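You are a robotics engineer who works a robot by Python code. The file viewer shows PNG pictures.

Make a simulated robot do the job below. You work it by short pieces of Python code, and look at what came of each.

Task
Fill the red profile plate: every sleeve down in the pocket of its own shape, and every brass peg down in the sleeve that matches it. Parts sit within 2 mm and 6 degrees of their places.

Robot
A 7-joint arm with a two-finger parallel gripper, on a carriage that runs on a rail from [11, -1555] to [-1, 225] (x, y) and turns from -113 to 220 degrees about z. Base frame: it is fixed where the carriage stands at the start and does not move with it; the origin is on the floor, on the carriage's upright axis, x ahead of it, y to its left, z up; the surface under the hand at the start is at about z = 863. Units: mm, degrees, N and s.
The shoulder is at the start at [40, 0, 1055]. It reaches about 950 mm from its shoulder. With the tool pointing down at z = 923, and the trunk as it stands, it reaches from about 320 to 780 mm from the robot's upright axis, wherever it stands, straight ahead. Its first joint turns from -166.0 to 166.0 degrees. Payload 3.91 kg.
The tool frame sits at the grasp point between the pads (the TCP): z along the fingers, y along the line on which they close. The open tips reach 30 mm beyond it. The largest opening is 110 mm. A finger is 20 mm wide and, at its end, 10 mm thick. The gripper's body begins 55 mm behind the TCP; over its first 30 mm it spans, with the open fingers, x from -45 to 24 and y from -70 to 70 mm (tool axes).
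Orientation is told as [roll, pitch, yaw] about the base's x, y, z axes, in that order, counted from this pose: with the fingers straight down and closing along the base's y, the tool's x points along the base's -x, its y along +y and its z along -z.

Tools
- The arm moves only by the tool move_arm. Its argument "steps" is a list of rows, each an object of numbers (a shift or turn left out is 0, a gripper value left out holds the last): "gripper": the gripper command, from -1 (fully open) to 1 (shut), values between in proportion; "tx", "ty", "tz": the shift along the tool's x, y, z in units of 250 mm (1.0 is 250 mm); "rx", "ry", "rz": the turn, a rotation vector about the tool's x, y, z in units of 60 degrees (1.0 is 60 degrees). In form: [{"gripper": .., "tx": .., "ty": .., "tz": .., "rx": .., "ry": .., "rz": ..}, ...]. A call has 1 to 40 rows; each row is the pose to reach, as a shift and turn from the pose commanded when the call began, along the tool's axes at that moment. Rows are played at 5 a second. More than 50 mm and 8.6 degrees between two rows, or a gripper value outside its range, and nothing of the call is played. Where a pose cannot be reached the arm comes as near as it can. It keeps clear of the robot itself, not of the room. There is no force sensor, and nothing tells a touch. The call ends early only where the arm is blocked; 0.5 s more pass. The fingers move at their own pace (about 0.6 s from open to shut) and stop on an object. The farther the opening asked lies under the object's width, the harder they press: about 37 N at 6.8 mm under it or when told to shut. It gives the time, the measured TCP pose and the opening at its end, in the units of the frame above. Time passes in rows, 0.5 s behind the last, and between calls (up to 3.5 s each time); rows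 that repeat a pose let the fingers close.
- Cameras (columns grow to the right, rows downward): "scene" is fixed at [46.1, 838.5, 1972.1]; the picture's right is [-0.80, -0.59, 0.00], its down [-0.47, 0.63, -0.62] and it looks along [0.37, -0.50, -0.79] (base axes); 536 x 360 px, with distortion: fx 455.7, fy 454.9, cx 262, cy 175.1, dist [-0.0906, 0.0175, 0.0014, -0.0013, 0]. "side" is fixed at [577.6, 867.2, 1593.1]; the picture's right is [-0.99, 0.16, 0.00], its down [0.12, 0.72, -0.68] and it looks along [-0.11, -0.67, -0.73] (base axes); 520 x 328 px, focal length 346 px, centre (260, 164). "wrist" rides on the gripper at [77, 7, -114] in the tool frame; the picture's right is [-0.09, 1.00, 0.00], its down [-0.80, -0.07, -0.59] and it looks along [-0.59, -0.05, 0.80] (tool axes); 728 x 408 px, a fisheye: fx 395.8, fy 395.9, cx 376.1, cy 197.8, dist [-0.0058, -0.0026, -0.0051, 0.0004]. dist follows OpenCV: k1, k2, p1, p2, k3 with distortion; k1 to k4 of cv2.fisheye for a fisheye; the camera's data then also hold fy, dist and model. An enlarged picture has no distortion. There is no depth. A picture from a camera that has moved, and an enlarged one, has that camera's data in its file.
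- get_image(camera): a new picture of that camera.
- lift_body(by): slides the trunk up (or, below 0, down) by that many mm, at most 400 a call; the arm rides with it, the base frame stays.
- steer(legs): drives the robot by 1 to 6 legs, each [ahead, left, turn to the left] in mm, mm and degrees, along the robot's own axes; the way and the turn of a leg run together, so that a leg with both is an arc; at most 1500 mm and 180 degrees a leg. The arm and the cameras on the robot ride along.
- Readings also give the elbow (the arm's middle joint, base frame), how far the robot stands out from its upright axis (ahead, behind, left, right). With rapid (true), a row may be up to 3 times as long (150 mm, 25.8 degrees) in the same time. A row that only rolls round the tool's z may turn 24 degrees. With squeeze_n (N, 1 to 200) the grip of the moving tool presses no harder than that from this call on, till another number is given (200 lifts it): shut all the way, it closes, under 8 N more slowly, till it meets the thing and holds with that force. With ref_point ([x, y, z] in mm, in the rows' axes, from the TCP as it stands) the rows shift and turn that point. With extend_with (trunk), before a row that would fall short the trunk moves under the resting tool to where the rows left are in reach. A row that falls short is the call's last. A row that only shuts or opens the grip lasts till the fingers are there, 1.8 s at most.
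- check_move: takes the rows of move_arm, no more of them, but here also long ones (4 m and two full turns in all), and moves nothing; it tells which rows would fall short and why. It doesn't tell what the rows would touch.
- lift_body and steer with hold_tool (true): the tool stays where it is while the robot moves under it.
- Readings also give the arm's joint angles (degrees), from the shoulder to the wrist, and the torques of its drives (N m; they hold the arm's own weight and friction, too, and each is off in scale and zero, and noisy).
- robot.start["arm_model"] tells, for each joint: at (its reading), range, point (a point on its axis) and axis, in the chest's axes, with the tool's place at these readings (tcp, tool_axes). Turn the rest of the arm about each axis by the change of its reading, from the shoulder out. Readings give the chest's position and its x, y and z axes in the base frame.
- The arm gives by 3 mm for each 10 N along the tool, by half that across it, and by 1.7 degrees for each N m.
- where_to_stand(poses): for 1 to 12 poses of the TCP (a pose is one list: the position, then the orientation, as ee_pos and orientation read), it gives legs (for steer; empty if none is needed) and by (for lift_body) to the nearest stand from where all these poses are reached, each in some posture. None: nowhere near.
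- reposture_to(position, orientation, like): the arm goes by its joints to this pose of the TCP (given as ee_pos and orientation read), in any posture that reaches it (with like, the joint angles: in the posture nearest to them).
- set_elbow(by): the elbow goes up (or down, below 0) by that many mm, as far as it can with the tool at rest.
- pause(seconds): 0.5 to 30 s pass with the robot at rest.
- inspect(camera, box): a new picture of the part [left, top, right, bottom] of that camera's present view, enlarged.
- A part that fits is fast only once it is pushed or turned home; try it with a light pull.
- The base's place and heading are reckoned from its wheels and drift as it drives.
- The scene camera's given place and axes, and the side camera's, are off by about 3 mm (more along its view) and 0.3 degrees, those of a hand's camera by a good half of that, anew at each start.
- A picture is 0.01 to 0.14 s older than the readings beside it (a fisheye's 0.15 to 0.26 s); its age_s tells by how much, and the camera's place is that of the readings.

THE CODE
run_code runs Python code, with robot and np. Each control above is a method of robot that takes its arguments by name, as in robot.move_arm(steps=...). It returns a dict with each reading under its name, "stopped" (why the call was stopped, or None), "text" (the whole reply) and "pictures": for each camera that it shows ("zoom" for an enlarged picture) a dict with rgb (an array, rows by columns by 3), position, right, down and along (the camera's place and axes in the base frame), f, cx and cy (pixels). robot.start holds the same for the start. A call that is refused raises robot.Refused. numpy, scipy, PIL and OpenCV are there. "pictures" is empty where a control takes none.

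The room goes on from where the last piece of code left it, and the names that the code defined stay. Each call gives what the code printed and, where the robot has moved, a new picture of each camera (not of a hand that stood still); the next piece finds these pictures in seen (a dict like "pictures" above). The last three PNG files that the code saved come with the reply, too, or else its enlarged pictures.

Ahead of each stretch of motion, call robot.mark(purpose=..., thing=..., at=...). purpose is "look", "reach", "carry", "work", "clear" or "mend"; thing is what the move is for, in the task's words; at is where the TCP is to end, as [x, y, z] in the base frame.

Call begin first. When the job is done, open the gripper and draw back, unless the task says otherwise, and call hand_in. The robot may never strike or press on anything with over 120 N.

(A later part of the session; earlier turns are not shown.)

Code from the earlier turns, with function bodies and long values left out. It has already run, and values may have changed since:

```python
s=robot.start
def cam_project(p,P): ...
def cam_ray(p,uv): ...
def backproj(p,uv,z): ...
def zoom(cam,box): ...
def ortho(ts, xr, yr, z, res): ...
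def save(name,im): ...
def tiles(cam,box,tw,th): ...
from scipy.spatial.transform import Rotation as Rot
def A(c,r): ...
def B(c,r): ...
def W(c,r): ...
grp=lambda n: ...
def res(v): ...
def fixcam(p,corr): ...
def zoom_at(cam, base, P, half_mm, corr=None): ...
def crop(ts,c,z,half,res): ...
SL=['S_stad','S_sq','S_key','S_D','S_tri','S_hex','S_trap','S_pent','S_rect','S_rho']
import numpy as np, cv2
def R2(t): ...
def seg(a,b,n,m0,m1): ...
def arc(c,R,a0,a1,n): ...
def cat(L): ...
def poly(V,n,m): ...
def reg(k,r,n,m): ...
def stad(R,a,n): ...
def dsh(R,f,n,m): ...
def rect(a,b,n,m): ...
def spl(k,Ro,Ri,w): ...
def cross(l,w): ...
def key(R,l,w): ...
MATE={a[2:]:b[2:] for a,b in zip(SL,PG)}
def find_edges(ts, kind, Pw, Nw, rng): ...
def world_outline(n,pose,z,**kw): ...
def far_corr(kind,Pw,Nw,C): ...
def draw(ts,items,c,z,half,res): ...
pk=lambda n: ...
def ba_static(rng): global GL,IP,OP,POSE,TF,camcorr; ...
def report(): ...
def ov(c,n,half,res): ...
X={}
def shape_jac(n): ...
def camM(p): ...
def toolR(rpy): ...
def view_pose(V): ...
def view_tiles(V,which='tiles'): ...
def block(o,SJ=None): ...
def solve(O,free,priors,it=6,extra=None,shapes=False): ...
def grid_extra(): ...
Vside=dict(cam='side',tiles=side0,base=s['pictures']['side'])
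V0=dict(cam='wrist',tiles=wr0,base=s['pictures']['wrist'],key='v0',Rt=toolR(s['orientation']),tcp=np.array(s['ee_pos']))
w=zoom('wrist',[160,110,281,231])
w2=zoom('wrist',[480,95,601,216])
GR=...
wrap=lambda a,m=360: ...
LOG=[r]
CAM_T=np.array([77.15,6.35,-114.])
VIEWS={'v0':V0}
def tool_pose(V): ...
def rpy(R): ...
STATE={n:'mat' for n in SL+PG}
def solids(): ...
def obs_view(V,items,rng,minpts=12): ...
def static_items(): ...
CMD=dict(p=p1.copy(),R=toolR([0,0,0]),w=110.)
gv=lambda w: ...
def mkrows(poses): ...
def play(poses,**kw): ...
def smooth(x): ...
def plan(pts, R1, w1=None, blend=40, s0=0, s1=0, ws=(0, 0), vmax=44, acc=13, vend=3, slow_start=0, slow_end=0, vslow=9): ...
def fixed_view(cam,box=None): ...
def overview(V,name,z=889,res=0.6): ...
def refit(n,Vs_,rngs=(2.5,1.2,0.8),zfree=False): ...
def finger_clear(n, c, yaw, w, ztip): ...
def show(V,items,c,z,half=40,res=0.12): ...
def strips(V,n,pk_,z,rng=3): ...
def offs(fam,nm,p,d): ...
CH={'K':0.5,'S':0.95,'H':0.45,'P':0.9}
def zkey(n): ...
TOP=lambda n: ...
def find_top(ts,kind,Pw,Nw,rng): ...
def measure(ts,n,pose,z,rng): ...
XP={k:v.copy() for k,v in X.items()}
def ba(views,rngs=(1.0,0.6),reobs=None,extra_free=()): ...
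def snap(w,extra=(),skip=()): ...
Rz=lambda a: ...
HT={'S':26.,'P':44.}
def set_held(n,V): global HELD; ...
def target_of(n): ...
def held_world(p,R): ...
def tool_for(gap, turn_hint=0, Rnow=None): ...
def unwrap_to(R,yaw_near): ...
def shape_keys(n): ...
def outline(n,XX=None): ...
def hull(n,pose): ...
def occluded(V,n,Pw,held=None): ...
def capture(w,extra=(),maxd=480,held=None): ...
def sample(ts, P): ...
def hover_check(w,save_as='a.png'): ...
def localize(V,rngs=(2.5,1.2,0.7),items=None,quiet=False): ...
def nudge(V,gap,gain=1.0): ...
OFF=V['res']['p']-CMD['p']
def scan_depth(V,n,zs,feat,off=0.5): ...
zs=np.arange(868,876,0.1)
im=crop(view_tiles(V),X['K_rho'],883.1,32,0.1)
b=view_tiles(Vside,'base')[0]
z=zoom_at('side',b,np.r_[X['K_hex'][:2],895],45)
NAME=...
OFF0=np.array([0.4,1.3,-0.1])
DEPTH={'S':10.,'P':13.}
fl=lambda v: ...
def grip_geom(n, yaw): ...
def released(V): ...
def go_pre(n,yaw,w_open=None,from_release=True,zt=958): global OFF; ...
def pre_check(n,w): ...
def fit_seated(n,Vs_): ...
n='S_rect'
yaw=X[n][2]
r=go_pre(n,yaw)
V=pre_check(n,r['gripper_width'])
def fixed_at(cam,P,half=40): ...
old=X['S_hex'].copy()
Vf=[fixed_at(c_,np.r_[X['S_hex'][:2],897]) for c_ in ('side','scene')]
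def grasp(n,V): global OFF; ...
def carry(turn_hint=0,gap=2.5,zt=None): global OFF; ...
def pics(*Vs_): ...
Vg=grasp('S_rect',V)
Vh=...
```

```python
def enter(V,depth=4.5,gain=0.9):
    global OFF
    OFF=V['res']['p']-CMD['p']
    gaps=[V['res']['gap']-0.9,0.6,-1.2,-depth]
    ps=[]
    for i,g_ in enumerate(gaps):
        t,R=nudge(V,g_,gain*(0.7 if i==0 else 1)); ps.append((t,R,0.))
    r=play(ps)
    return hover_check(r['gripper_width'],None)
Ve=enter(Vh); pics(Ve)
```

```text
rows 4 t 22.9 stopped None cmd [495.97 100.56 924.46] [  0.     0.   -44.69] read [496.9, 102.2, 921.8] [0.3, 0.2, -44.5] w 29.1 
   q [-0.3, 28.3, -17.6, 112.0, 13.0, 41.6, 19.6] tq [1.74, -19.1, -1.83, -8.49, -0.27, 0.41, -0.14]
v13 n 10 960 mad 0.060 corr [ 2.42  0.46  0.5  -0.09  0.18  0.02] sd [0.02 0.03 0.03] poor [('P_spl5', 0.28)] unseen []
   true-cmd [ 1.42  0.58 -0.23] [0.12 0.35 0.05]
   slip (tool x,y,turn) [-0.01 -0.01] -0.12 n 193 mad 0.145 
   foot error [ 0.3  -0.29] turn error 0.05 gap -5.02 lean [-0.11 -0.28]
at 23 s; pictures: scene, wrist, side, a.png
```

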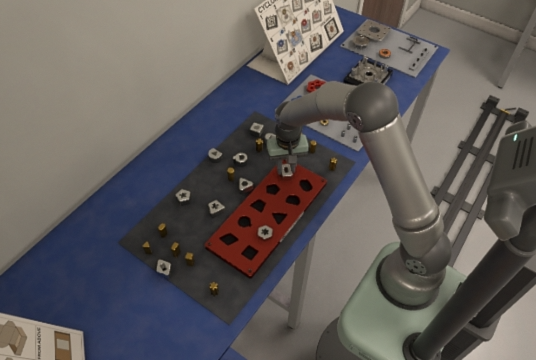

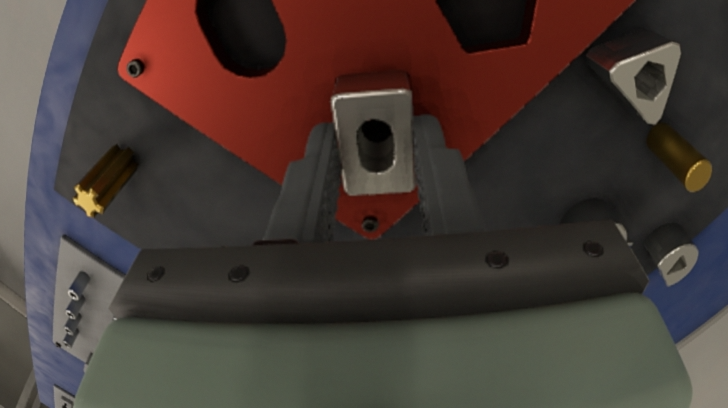

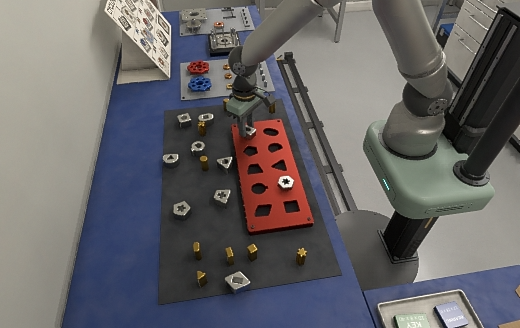

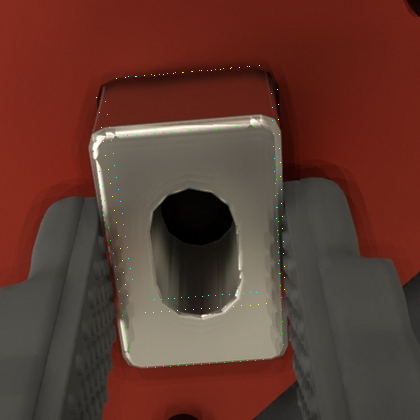

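```python
for p_,uvs in ((w,[(440,186),(400,210),(305,358),(210,385),(0,645)]),(w2,[(250,158),(295,180),(395,310),(490,320),(699,530)])):
    for uv in uvs:
        d=V0['Rt'].T@cam_ray(p_,np.array(uv,float)); print(uv,CAM_T+d*(10-CAM_T[0])/d[0])
for yaw in (8.45,-81.5):
    wd,c=grip_geom('S_stad',yaw); print(yaw,wd,[finger_clear('S_stad',c,yaw,wd+m,879) for m in (8,10,14)])
for n_ in SL:
    if STATE[n_]=='mat':
        print(n_,[(round(y_),finger_clear(n_,grip_geom(n_,y_)[1],y_,grip_geom(n_,y_)[0]+14,879)) for y_ in [wrap(X[n_][2]+g-90,180) for g in GR[n_]]])
```

```text
(440, 186) [ 10.   -62.31  29.86]
(400, 210) [ 10.   -64.35  25.98]
(305, 358) [ 10.   -63.54   3.33]
(210, 385) [ 10.   -69.32   0.55]
(0, 645) [ 10.   -70.06 -27.5 ]
(250, 158) [10.   62.27 30.05]
(295, 180) [10.   64.29 25.34]
(395, 310) [10.   63.85  3.49]
(490, 320) [10.   69.39  1.14]
(699, 530) [ 10.    70.51 -24.6 ]
8.45 31.908412792041318 [(6.2, 'P_cross'), (5.3, 'P_cross'), (3.7, 'P_cross')]
-81.5 47.23885570692191 [(10.0, 'S_sq'), (9.0, 'S_sq'), (7.0, 'S_sq')]
S_stad [(8, (3.7, 'P_cross'))]
S_sq [(-76, (9.9, 'S_stad')), (14, (30.7, 'P_cross'))]
S_key [(34, (20.6, 'P_round'))]
S_D [(-4, (45.1, 'S_key')), (86, (23.7, 'S_key'))]
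S_tri [(8, (37.6, 'P_round')), (-52, (19.2, 'P_round')), (68, (0.0, 'P_round'))]
S_trap [(69, (52.4, 'S_pent'))]
S_pent [(88, (45.4, 'S_trap')), (-20, (60.7, 'S_trap')), (52, (59.1, 'S_trap')), (-56, (49.1, 'S_trap')), (16, (70.4, 'P_stad'))]
S_rho [(-54, (20.8, 'P_sq')), (16, (7.7, 'P_rect'))]
at 23 s; pictures: none, as the robot has not moved
```

```python
def seat(V,over=0.6):
    # push to the floor, then open in the same motion
    n=HELD['n']; full=12 if n[0]=='S' else 26; e=V['res']; assert e['gap']<-2.6
    dz=full+e['gap']+over; k=int(np.ceil(dz/(3.2 if n[0]=='S' else 5))); z0=CMD['p'].copy()
    lat=-np.r_[np.clip(e['err'],-.3,.3),0]
    ps=[(z0+lat*min(1,(i+1)/2)+[0,0,-dz*np.sin(np.pi/2*(i+1)/k)*0.5-dz*0.5*(i+1)/k],CMD['R'],0.) for i in range(k)]
    r=play(ps); released(V); return r
def seated_check(n,save_as=None):
    old=X[n].copy(); Vf=[fixed_at(c_,np.r_[X[n][:2],TOP(n)-5],35) for c_ in ('side','scene')]
    fit_seated(n,Vf); X[n]=old
    if save_as: save(save_as,np.hstack([cv2.resize(v_['tiles'][0]['rgb'],(400,260)) for v_ in Vf]))
def next_pick(Ve,n,yaw,w_open=None):
    prev=HELD['n']; seat(Ve)
    r=go_pre(n,yaw,w_open,zt=958 if n[0]=='S' else 966)
    V=pre_check(n,r['gripper_width']); seated_check(prev,'b.png'); return V
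V=next_pick(Ve,'S_stad',X['S_stad'][2],43.)
```

```text
rows 3 t 23.7 stopped None cmd [495.68 100.85 916.89] [  0.     0.   -44.69] read [496.8, 102.1, 916.0] [0.1, 0.2, -44.6] w 29.1 
   q [-0.4, 29.0, -17.4, 112.2, 13.1, 40.8, 19.7] tq [-0.61, -18.68, -1.45, -7.88, 0.01, 0.43, -0.06]
S_stad yaw 8.5 width 31.9 clear (4.9, 'P_cross')
rows 1 t 24.2 stopped None cmd [495.68 100.85 916.89] [  0.     0.   -44.69] read [494.7, 100.4, 914.6] [0.1, 0.1, -44.6] w 39.9 
   q [-0.2, 29.1, -17.4, 112.4, 13.2, 40.5, 19.5] tq [-0.37, -18.63, -1.3, -9.38, 0.04, 0.08, -0.09]
rows 11 t 27.0 stopped None cmd [614.97   6.7  927.14] [0.   0.   8.45] read [615.4, 8.5, 925.5] [0.2, 0.1, 8.5] w 42.9 
   q [16.3, 44.3, -5.4, 79.9, 4.6, 56.1, -31.2] tq [-0.29, -25.6, -0.32, -10.78, 0.06, -0.06, -0.08]
v14 n 5 400 mad 0.063 corr [-0.61  0.31  0.45  0.07 -0.15  0.04] sd [0.1  0.07 0.15] poor [] unseen ['S_stad', 'S_sq', 'H_stad']
   true-cmd [-0.31  1.36 -0.41] [ 0.09 -0.05  0.05]
S_stad [615.23   7.86   8.55] n 228 mad 0.053 [0.03 0.02 0.25]
   part moved by [-0.14 -0.14  0.1 ]
S_rect top z 897.74 +- 0.08 off [-0.29  0.85] turn -0.16 n 383
at 27 s; pictures: scene, wrist, side, b.png
```

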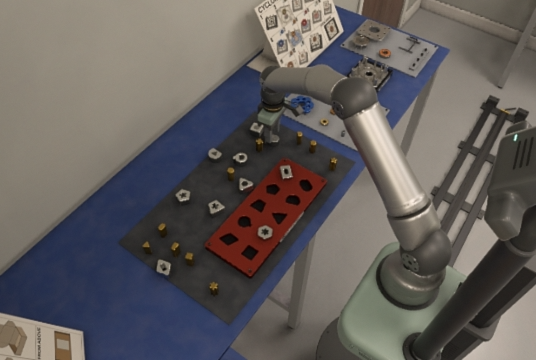

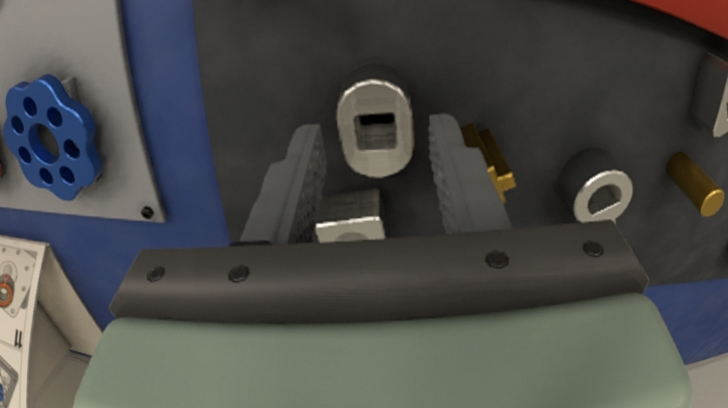

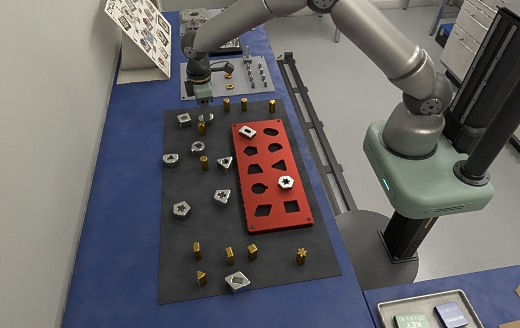

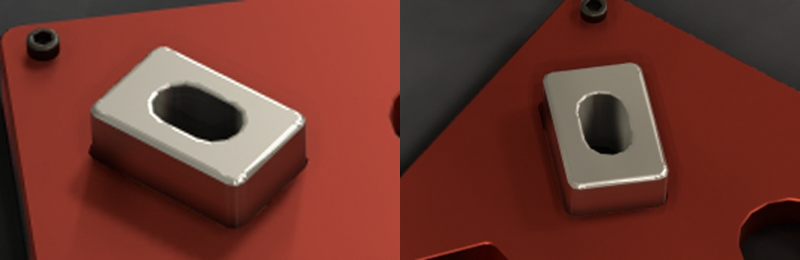

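```python
good=[V_ for V_ in VIEWS.values() if 'sd' in V_ and V_['sd'][2]<0.06 and V_['key'] not in('v0',)]
E=np.array([X[V_['key']] for V_ in good]); print('corr mean',E.mean(0),'sd',E.std(0))
RB=E.mean(0)[3:]
def view_prior(V,free_air=True):
    mu=np.r_[0,0,0,RB]; sg=np.r_[2,2,1.3,.08,.08,.08]
    if 'cmd' in V and V.get('air',True):
        old=X[V['key']].copy(); X[V['key']]=np.r_[0,0,0,RB]; p,_=tool_pose(V); X[V['key']]=old
        mu[:3]=V['cmd'][0]+OFF0-p; sg[:3]=[1.5,1.5,0.3]
    return mu,sg
def localize(V,rngs=(2.5,1.2,0.7),items=None,quiet=False):
    for rng in rngs:
        O=obs_view(V,items or V['items'],rng)
        sd=solve(O,[V['key']],{V['key']:view_prior(V)},it=5)
    V['O']=O; V['sd']=sd[V['key']]
    rs=np.concatenate([block(o)[0] for o in O]+[[0]]); p,R=tool_pose(V)
    if not quiet:
        bad=[(o['n'],round(float(np.median(np.abs(block(o)[0]))),2)) for o in O if np.median(np.abs(block(o)[0]))>0.17]
        print(V['key'],'n',len(O),len(rs),'mad %.3f'%np.median(np.abs(rs)),'corr',X[V['key']],'sd',V['sd'][:3],'poor',bad,'unseen',[it[0] for it in (items or V['items']) if it[0] not in [o['n'] for o in O]])
    return p,R
_capture=capture; AIR=[True]
def capture(*a,**k):
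    V=_capture(*a,**k); V['air']=AIR[0]; return V
_enter=enter
def enter(*a,**k):
    AIR[0]=False
    try: return _enter(*a,**k)
    finally: AIR[0]=True
for k in ('v8','v9','v13'): VIEWS[k]['air']=False
Vg=grasp('S_stad',V)
if Vg['ok']: Vh=carry(); pics(Vg,Vh)
```

```text
corr mean [ 1.39  0.36  0.57 -0.1   0.04  0.04] sd [1.17 0.8  0.78 0.04 0.08 0.06]
rows 4 t 28.5 stopped None cmd [615.54   6.5  909.45] [0.   0.   8.45] read [615.3, 7.8, 908.3] [0.2, 0.0, 8.5] w 31.3 
   q [16.4, 45.8, -5.2, 80.2, 4.7, 54.3, -31.3] tq [0.03, -25.85, -0.07, -11.17, 0.09, 0.04, -0.11]
v15 n 5 237 mad 0.048 corr [-0.99  1.1  -0.54 -0.02 -0.05  0.02] sd [0.08 0.05 0.11] poor [] unseen []
   true-cmd [-0.24  0.9   0.  ] [ 0.08  0.05 -0.04]
S_stad [615.37   7.19   8.45] n 202 mad 0.089 [0.03 0.04 0.31]
   gripping moved it by [ 0.14 -0.68 -0.1 ] width 31.3 expected 31.9 in tool [-0.06 -0.25 20.41]
carry: turn -37.8
rows 12 t 31.3 stopped None cmd [423.36 101.5  932.11] [  0.    0.  -29.3] read [423.0, 103.3, 932.0] [-0.1, 0.2, -29.0] w 31.3 
   q [4.0, 18.8, -13.6, 125.3, 7.2, 36.7, 6.4] tq [-0.29, -14.84, -0.04, -8.79, 0.19, 0.01, -0.15]
v16 n 9 789 mad 0.049 corr [-0.7   0.36  0.31 -0.14  0.07 -0.03] sd [0.03 0.04 0.04] poor [] unseen []
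   true-cmd [-0.95  1.45  1.3 ] [-0.24  0.11  0.14]
   slip (tool x,y,turn) [0.04 0.12] -0.07 n 185 mad 0.083 
   foot error [-1.52 -0.05] turn error 0.14 gap 3.90 lean [0.21 0.24]
at 31 s; pictures: scene, wrist, side, a.png
```

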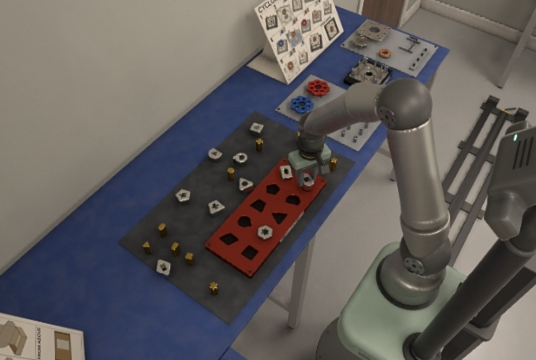

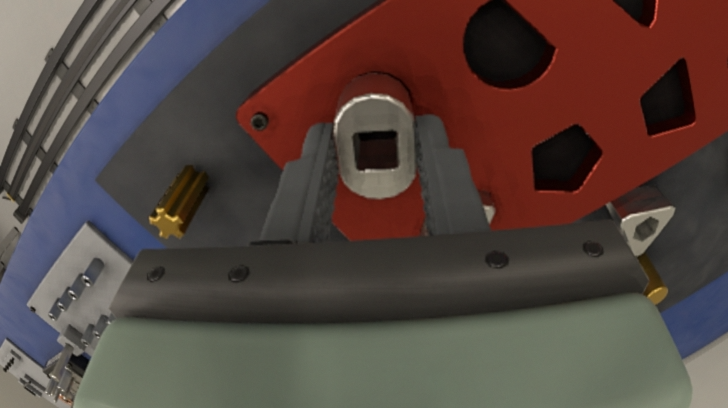

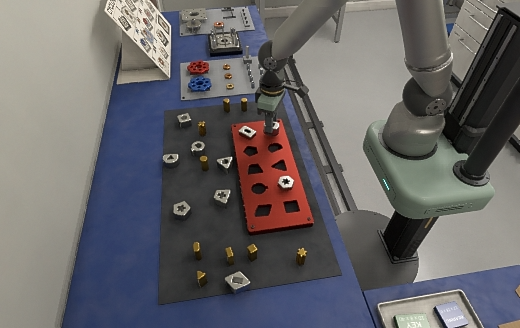

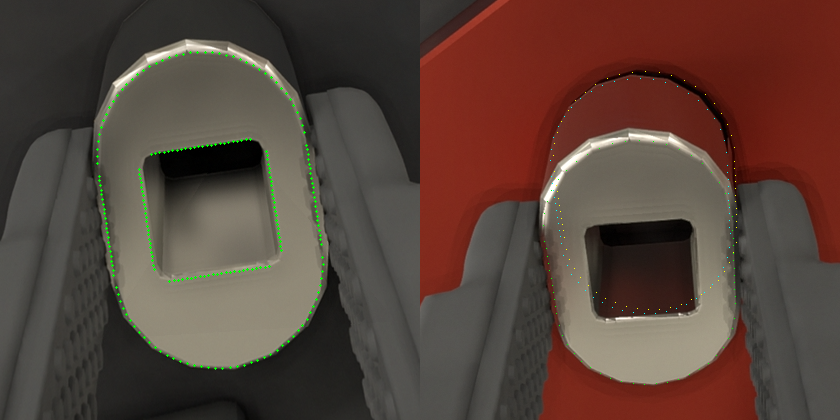

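```python
Ve=enter(Vh); pics(Ve)
```

```text
rows 4 t 32.3 stopped None cmd [424.73 101.55 923.71] [  0.    0.  -29.3] read [424.7, 103.4, 927.5] [-0.1, 0.1, -29.0] w 31.3 
   q [4.2, 19.7, -13.5, 125.1, 7.5, 36.0, 6.2] tq [-0.21, -10.99, 0.21, -8.71, 0.36, -1.73, -0.11]
v17 n 8 755 mad 0.058 corr [ 1.63 -0.01 -1.24 -0.08  0.05  0.03] sd [0.03 0.04 0.04] poor [] unseen []
   true-cmd [-0.38  1.19  5.05] [-0.23  0.06  0.13]
   slip (tool x,y,turn) [0.04 0.14] -0.22 n 175 mad 0.108 
   foot error [ 0.46 -0.29] turn error 0.13 gap -0.75 lean [0.16 0.27]
at 32 s; pictures: scene, wrist, side, a.png
```

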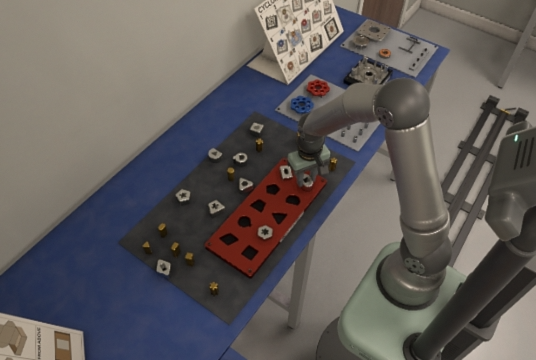

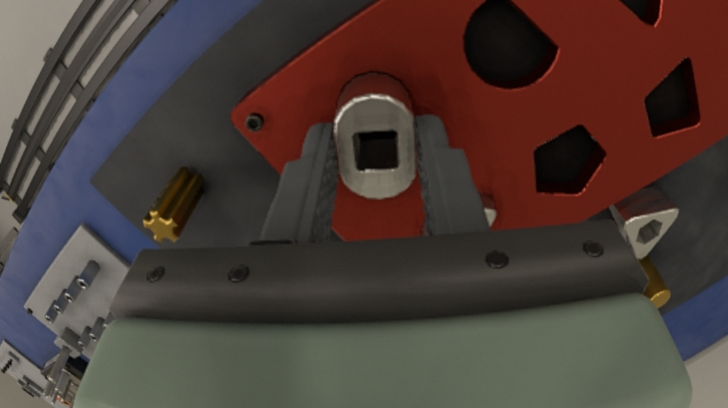

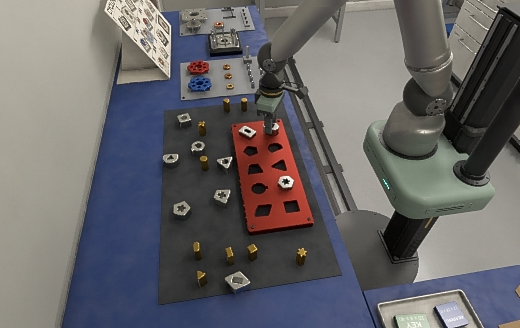

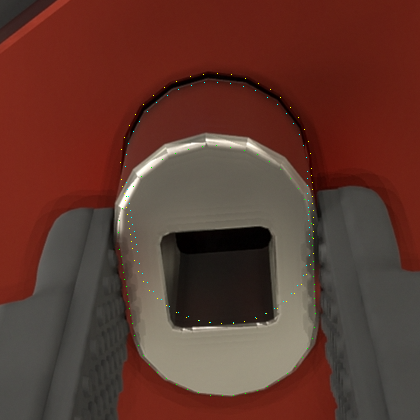

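```python
robot.mark(purpose='carry',thing='oval sleeve',at=fl(CMD['p']-[0,0,7]))
AIR[0]=False; OFF=Ve['res']['p']-CMD['p']-[0,0,2]
r=play([(CMD['p']+[-0.7,0.25,0.3],CMD['R'],0.),(CMD['p']+[-1.15,0.42,0],CMD['R'],0.)])
OFF=np.array([0.3,1.1,1.5])
Ve=hover_check(r['gripper_width'],None); print(Ve['base']['age_s'],[t['age_s'] for t in Ve['tiles']])
AIR[0]=True; pics(Ve)
```

```text
rows 2 t 32.8 stopped None cmd [423.58 101.97 923.71] [  0.    0.  -29.3] read [423.9, 102.8, 925.0] [-0.1, 0.2, -29.0] w 31.3 
   q [4.3, 20.1, -13.3, 125.3, 7.7, 35.4, 6.0] tq [0.18, -16.19, 0.01, -9.42, 0.1, 0.02, -0.16]
v18 n 9 769 mad 0.051 corr [ 2.43  0.21  0.25 -0.19  0.06 -0.07] sd [0.03 0.04 0.04] poor [] unseen []
   true-cmd [0.66 0.8  0.28] [-0.23  0.12  0.15]
   slip (tool x,y,turn) [0.06 0.11] -0.3 n 184 mad 0.099 
   foot error [ 0.3  -0.23] turn error 0.15 gap -5.52 lean [0.21 0.24]
0.174 [0.174, 0.174, 0.174, 0.174, 0.174, 0.174, 0.174, 0.174, 0.174, 0.174, 0.174, 0.174]
at 33 s; pictures: scene, wrist, side, a.png
```

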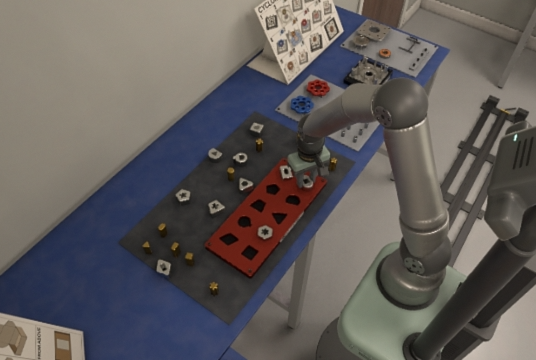

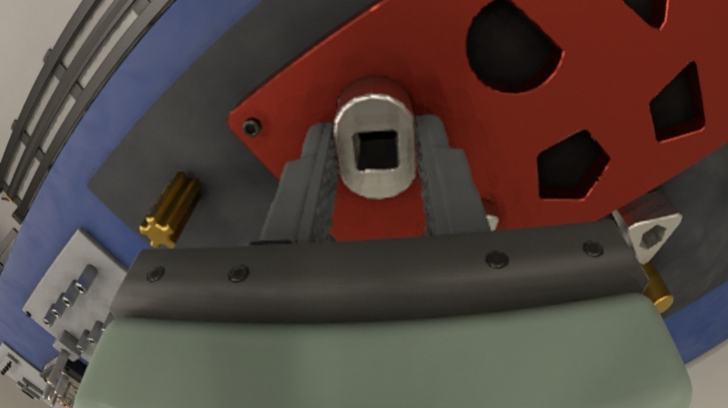

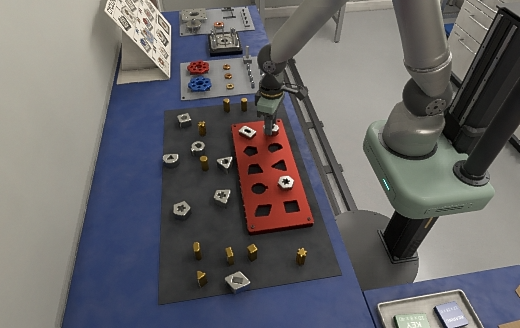

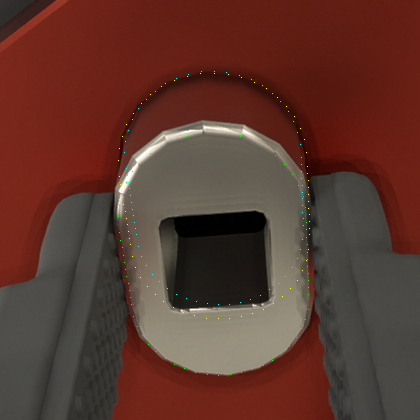

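```python
V=next_pick(Ve,'S_sq',X['S_sq'][2])
r=robot.pause(seconds=0.5); print(r['time'],r['ee_pos'],r['joint angles'])
V=pre_check('S_sq',LOG[-1]['gripper_width'])
```

```text
rows 3 t 33.7 stopped None cmd [423.28 102.19 916.64] [  0.    0.  -29.3] read [425.3, 103.3, 916.2] [-0.1, 0.1, -29.0] w 31.3 
   q [4.5, 20.9, -13.1, 125.6, 8.0, 34.4, 5.7] tq [-0.14, -16.03, -0.34, -7.81, 0.19, -0.19, -0.13]
S_sq yaw 13.8 width 35.3 clear (30.7, 'P_cross')
rows 1 t 34.2 stopped None cmd [423.28 102.19 916.64] [  0.    0.  -29.3] read [423.3, 103.5, 915.0] [-0.1, 0.2, -29.0] w 42.4 
   q [4.5, 21.0, -13.0, 125.7, 8.1, 34.2, 5.6] tq [-0.34, -16.09, -0.71, -8.66, -0.03, 0.2, -0.08]
rows 12 t 37.0 stopped None cmd [682.36  -1.16 927.14] [ 0.    0.   13.77] read [683.2, -0.9, 926.7] [0.2, -0.2, 14.1] w 49.0 
   q [16.5, 55.0, -4.2, 58.8, 4.1, 66.3, -34.6] tq [-0.49, -28.67, -0.02, -11.6, 0.11, -0.03, -0.05]
v19 n 4 367 mad 0.053 corr [-1.16 -0.37  0.71  0.09  0.04 -0.11] sd [0.06 0.09 0.2 ] poor [('P_cross', 0.18)] unseen []
   true-cmd [-0.59  1.06  0.84] [ 0.3  -0.11  0.13]
S_sq [682.31   0.32  13.61] n 211 mad 0.066 [0.03 0.03 0.15]
   part moved by [-0.46  0.18 -0.15]
S_stad top z 896.99 +- 0.09 off [-0.03  0.18] turn 0.31 n 412
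37.5 [683.0, -0.9, 927.0] [16.5, 54.9, -4.3, 58.9, 4.1, 66.2, -34.5]
v20 n 4 371 mad 0.049 corr [-0.69 -0.51  0.18  0.03 -0.01 -0.12] sd [0.06 0.09 0.2 ] poor [] unseen []
   true-cmd [-0.24  0.91  0.55] [ 0.2  -0.17  0.07]
S_sq [682.38   0.26  13.63] n 213 mad 0.053 [0.03 0.03 0.14]
   part moved by [ 0.08 -0.06  0.02]
at 38 s; pictures: scene, wrist, side, b.png
```

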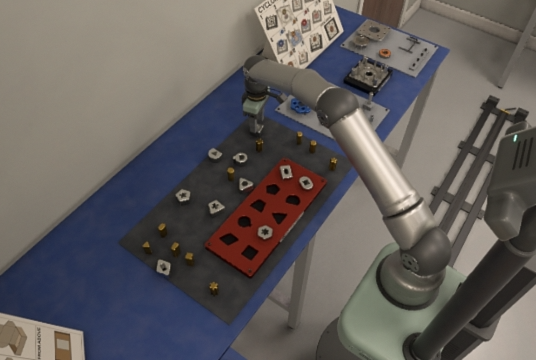

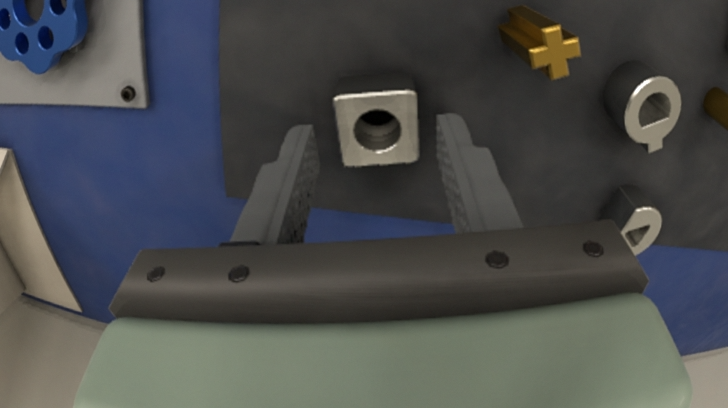

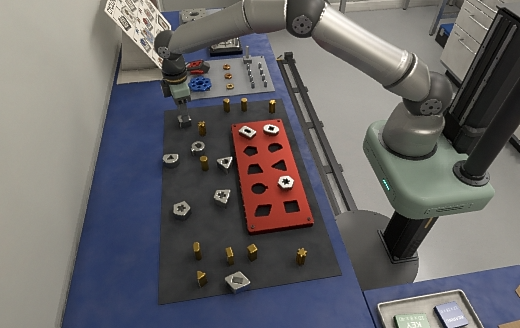

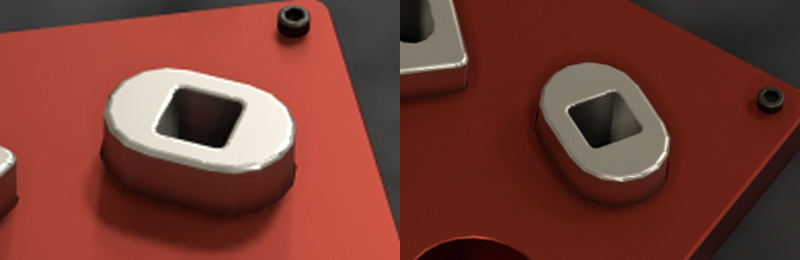

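```python
OFF0=np.array([0.0,1.2,0.0]); OFFP=np.array([0.75,0.7,0.2])
def carry(turn_hint=0,gap=2.5,zt=None):
    global OFF
    n=HELD['n']; OFF=OFFP.copy(); y0=rpy(CMD['R'])[2]
    tp,tR,d=tool_for(gap,turn_hint); tgt=tp-OFF
    foot_below=(CMD['R']@HELD['t'])[2]-HT[n[0]]
    zt=zt or (923 if n[0]=='S' else 931)-foot_below
    up=zt-CMD['p'][2]; dn=zt-tgt[2]
    ps=plan([np.r_[CMD['p'][:2],zt],np.r_[tgt[:2],zt],tgt],toolR([0,0,y0+d]),blend=[(min(up-25,30),40),(45,dn-13)],s0=35,s1=18,slow_end=11,vslow=4.5,vend=1)
    print('carry: turn %.1f'%d)
    robot.mark(purpose='carry',thing=NAME[n],at=fl(tgt-[0,0,gap+(12 if n[0]=='S' else 26)]))
    r=play(ps)
    return hover_check(r['gripper_width'],None)
def enter(V,depth=4.5,g=0.6):
    global OFF
    e=V['res']; meas=e['p']-CMD['p']; dev=meas-OFFP
    lat=-(e['err']-(1-g)*dev[:2]); gap0=e['gap']-(1-g)*dev[2]; OFF=OFFP+g*dev
    R=Rz(-e['eth'] if abs(e['eth'])>0.2 else 0)@CMD['R']; print('correction',lat)
    ps=[(CMD['p']+np.r_[lat*f,g_-gap0],R,0.) for f,g_ in ((0.8,gap0-0.8),(1,0.5),(1,-1.2),(1,-depth))]
    r=play(ps); AIR[0]=False
    try: V2=hover_check(r['gripper_width'],None)
    finally: AIR[0]=True
    print('   torque change',np.array(r['joint torques'])-LOG[-2]['joint torques'])
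    return V2
Vg=grasp('S_sq',V)
if Vg['ok']: Vh=carry(); pics(Vg,Vh)
```

```text
rows 4 t 39.1 stopped None cmd [682.62  -0.65 908.49] [ 0.    0.   13.77] read [684.3, -0.3, 909.1] [0.0, 0.3, 14.1] w 34.1 
   q [16.2, 56.6, -4.4, 58.6, 3.8, 65.0, -34.2] tq [-0.41, -28.1, 0.06, -11.91, 0.2, 0.13, -0.14]
v21 n 5 393 mad 0.049 corr [-1.39  0.63  0.28  0.03 -0.05 -0.14] sd [0.06 0.1  0.2 ] poor [] unseen []
   true-cmd [1.06 0.69 0.69] [-0.04  0.28  0.06]
S_sq [682.73  -0.34  13.72] n 150 mad 0.092 [0.03 0.06 0.2 ]
   gripping moved it by [ 0.35 -0.59  0.09] width 34.1 expected 35.3 in tool [ 0.92 -0.12 20.14]
carry: turn -13.3
rows 19 t 43.3 stopped None cmd [421.97 382.01 931.53] [0.   0.   0.48] read [420.8, 383.2, 929.3] [0.0, -0.3, 0.6] w 34.1 
   q [-24.9, 20.6, -1.3, 121.9, 0.6, 37.3, 22.7] tq [0.42, -16.69, 0.31, -9.02, 0.07, 0.06, -0.09]
v22 n 13 1177 mad 0.066 corr [-0.74 -0.03 -0.04 -0.09 -0.09 -0.05] sd [0.03 0.02 0.03] poor [('S_rect', 0.34), ('H_rect', 0.33)] unseen []
   true-cmd [-0.05  0.03  0.03] [-0.04 -0.2  -0.02]
   slip (tool x,y,turn) [ 0.02 -0.07] -0.14 n 132 mad 0.074 
   foot error [-0.41 -0.67] turn error -0.02 gap 2.33 lean [-0.48  0.  ]
at 43 s; pictures: scene, wrist, side, a.png
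```

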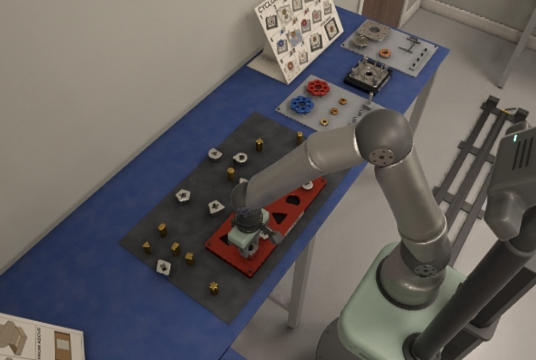

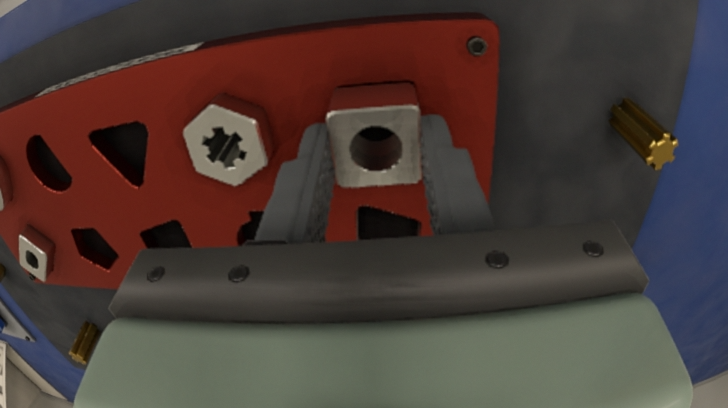

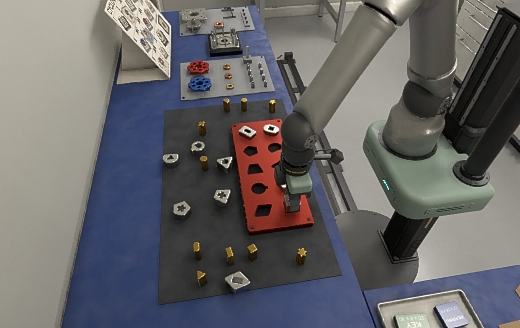

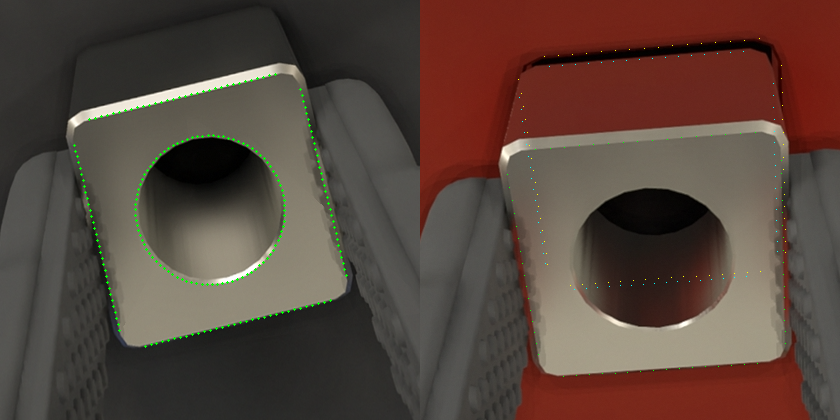

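```python
fit_seated('S_hex',[Vh]); fit_seated('S_rect',[Vh]); Ve=enter(Vh); pics(Ve)
```

```text
S_hex top z 897.06 +- 0.15 off [-0.23  0.05] turn 0.04 n 213
S_rect top z 897.04 +- 0.10 off [-0.11 -0.04] turn 0.02 n 220
correction [0.09 0.4 ]
rows 4 t 44.4 stopped None cmd [422.06 382.42 924.64] [0.   0.   0.48] read [421.8, 383.5, 923.8] [0.0, -0.4, 0.6] w 34.1 
   q [-25.0, 21.2, -1.3, 122.2, 0.5, 36.1, 22.8] tq [0.25, -16.29, 0.53, -6.46, 0.19, 0.94, -0.09]
v23 n 12 1179 mad 0.062 corr [-0.01  0.91  2.08 -0.1   0.09  0.08] sd [0.03 0.02 0.03] poor [('H_rect', 0.19)] unseen []
   true-cmd [0.11 0.31 1.67] [-0.08 -0.34  0.03]
   slip (tool x,y,turn) [ 0.04 -0.03] -0.0 n 123 mad 0.047 
   foot error [-0.05 -0.02] turn error 0.03 gap -2.93 lean [-0.62  0.04]
   torque change [-0.17  0.4   0.22  2.56  0.12  0.88  0.  ]
at 44 s; pictures: scene, wrist, side, a.png
```

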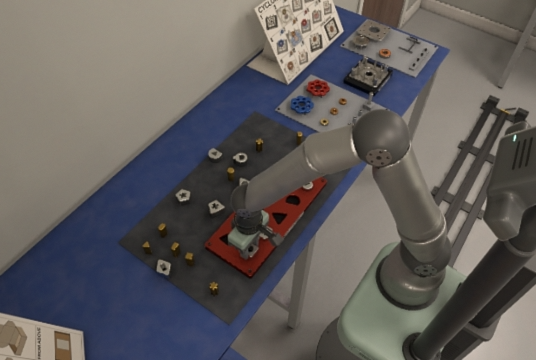

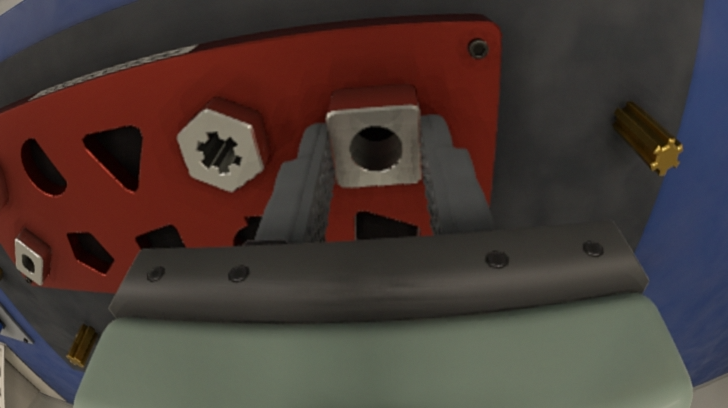

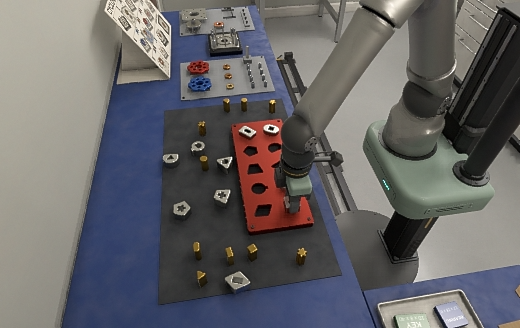

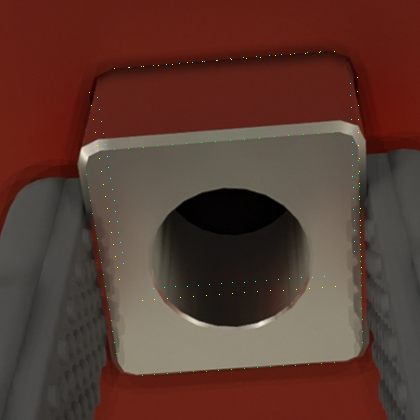

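```python
AM=s['arm_model']
def fk(q):
    R=np.eye(3); t=np.zeros(3); pts=[];axs=[]
    for i in range(7):
        a=np.array(AM['axis'][i]); p=np.array(AM['point'][i]); pts.append(R@p+t); axs.append(R@a)
        Ri=Rot.from_rotvec(a*np.radians(q[i]-AM['at'][i])).as_matrix(); t=t+R@(p-Ri@p); R=R@Ri
    return np.array(pts),np.array(axs),R@np.array(AM['tcp'])+t
def force(r,r0,below=46):
    pts,axs,tcp=fk(r['joint angles']); c=tcp-[0,0,below]
    J=np.cross(axs,(c-pts)/1000.); dt=np.array(r['joint torques'])-r0['joint torques']; sg=np.array([.9,.9,.7,.6,.12,.12,.1])
    return np.linalg.lstsq(-J/sg[:,None],dt/sg,rcond=None)[0]
print('force now',force(LOG[-1],LOG[-2]))
Ve['F']=force(LOG[-1],LOG[-2])
_enter=enter
def enter(V,depth=4.5,g=0.75):
    V2=_enter(V,depth,g); V2['F']=force(LOG[-1],LOG[-2],46 if HELD['n'][0]=='S' else 61); V2['r0']=LOG[-2]; print('   force',V2['F']); return V2
def seat(V,over=0.6):
    n=HELD['n']; full=12 if n[0]=='S' else 26; e=V['res']; assert e['gap']<-2.2
    zoff=(e['p']-CMD['p'])[2]-OFFP[2]
    dz=full+e['gap']-max(zoff,0)+over; k=int(np.ceil(dz/(3.2 if n[0]=='S' else 5))); z0=CMD['p'].copy()
    lat=np.r_[np.clip(V['F'][:2]/6.7-0.5*np.clip(e['err'],-.3,.3),-1,1),0]
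    ps=[(z0+lat*min(1,(i+1)/1.5)+[0,0,-dz*np.sin(np.pi/2*(i+1)/k)*0.5-dz*0.5*(i+1)/k],CMD['R'],0.) for i in range(k)]
    r=play(ps); released(V)
    if 'r0' in V: print('   force at the floor',force(r,V['r0']))
    return r
V=next_pick(Ve,'S_pent',X['S_pent'][2]+288-90-360)
```

```text
force now [3.6 0.8 0.9]
rows 3 t 45.3 stopped None cmd [422.62 382.55 916.44] [0.   0.   0.48] read [422.1, 383.9, 915.6] [0.0, -0.2, 0.7] w 34.1 
   q [-25.0, 22.2, -1.2, 122.3, 0.6, 35.3, 22.8] tq [0.08, -16.03, 0.75, -8.14, 0.13, -0.05, -0.15]
S_pent yaw 16.3 width 41.0 clear (70.4, 'P_stad')
rows 1 t 45.9 stopped None cmd [422.62 382.55 916.44] [0.   0.   0.48] read [422.0, 383.9, 915.6] [0.0, -0.2, 0.7] w 45.3 
   q [-24.9, 22.2, -1.2, 122.3, 0.7, 35.3, 22.8] tq [-0.32, -16.26, 0.22, -8.74, -0.01, 0.13, -0.1]
rows 12 t 48.7 stopped None cmd [692.15 350.06 927.04] [ 0.    0.   16.29] read [693.1, 350.1, 926.5] [0.1, 0.1, 16.4] w 54.1 
   q [-11.1, 53.4, 1.3, 61.8, -1.0, 64.9, -4.0] tq [-0.66, -28.16, 0.44, -11.57, 0.05, 0.0, -0.05]
v24 n 5 457 mad 0.074 corr [ 0.3   0.64  1.7  -0.05 -0.04  0.09] sd [0.03 0.09 0.03] poor [('P_stad', 0.21)] unseen []
   true-cmd [1.01 0.57 1.85] [ 0.05  0.3  -0.03]
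S_pent [692.7  349.54 178.27] n 211 mad 0.018 [0.02 0.02 0.16]
   part moved by [ 0.01  0.12 -0.03]
S_sq top z 897.07 +- 0.07 off [-0.23  0.02] turn -0.01 n 392
at 49 s; pictures: scene, wrist, side, b.png
```

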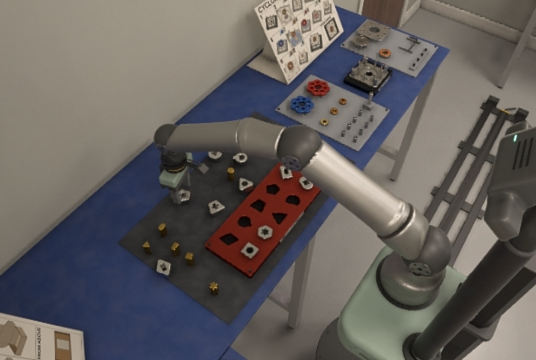

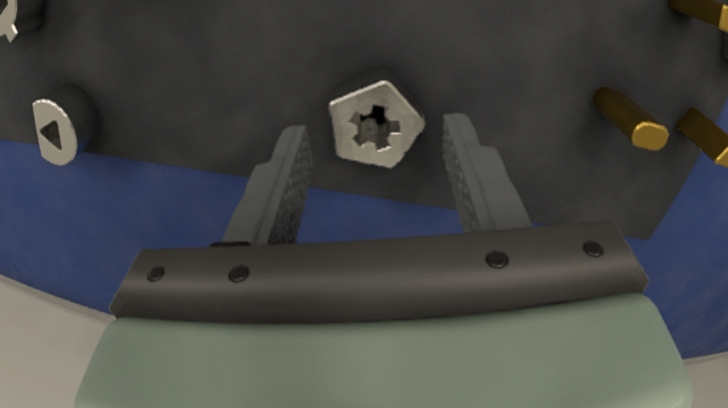

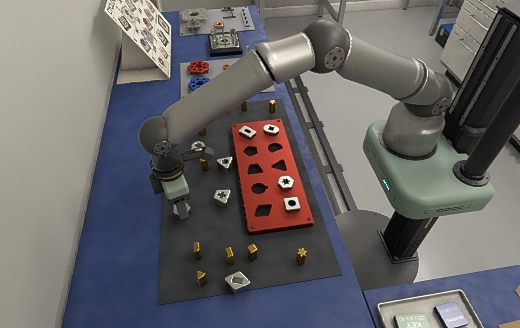

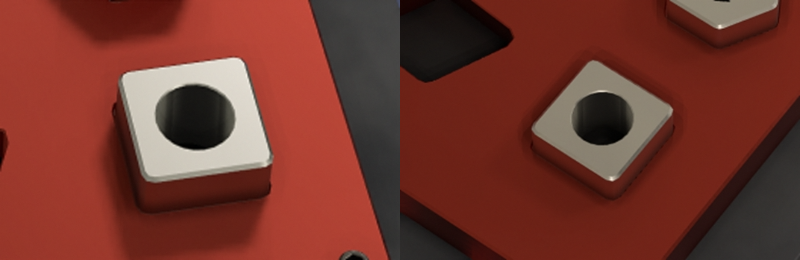

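```python
_grasp=grasp
def grasp(n,V):
    dev=V['res']['p']-CMD['p']-OFF0; V=dict(V); V['res']=dict(p=CMD['p']+OFF0+dev*[.35,.35,0])
    return _grasp(n,V)
Vg=grasp('S_pent',V)
if Vg['ok']: Vh=carry(); pics(Vg,Vh)
```

```text
rows 4 t 50.0 stopped None cmd [691.81 350.41 909.04] [ 0.    0.   16.29] read [691.7, 350.9, 907.9] [0.1, 0.0, 16.3] w 39.5 
   q [-11.1, 54.4, 1.3, 63.0, -1.1, 62.8, -3.9] tq [-0.34, -28.07, 0.45, -11.62, 0.23, 0.04, -0.13]
v25 n 3 318 mad 0.105 corr [-1.22  0.41 -0.78 -0.11 -0.05  0.03] sd [0.04 0.14 0.05] poor [('P_stad', 0.19)] unseen []
   true-cmd [0.12 0.17 0.42] [ 0.08  0.12 -0.01]
S_pent [692.87 348.85 178.25] n 184 mad 0.021 [0.03 0.03 0.18]
   gripping moved it by [ 0.17 -0.69 -0.02] width 39.5 expected 41.0 in tool [-0.46 -1.95 20.42]
carry: turn -33.8
rows 14 t 53.3 stopped None cmd [494.63 174.35 931.82] [  0.     0.   -17.53] read [493.7, 174.2, 930.0] [0.0, -0.2, -17.2] w 39.5 
   q [-3.0, 25.0, -9.4, 114.5, 6.0, 40.8, 7.2] tq [-0.83, -18.03, -0.1, -9.22, 0.01, -0.08, -0.08]
v26 n 14 1366 mad 0.105 corr [ 0.93  0.86  1.3  -0.04 -0.02  0.13] sd [0.02 0.02 0.02] poor [('S_stad', 0.32), ('K_rho', 0.4), ('P_hex', 0.19), ('P_spl5', 0.27), ('H_stad', 0.22)] unseen []
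   true-cmd [0.03 0.   0.1 ] [-0.08 -0.08  0.22]
   slip (tool x,y,turn) [0.02 0.  ] 0.09 n 185 mad 0.032 
   foot error [-0.6  -0.86] turn error 0.22 gap 2.40 lean [-0.14  0.21]
at 53 s; pictures: scene, wrist, side, a.png
```

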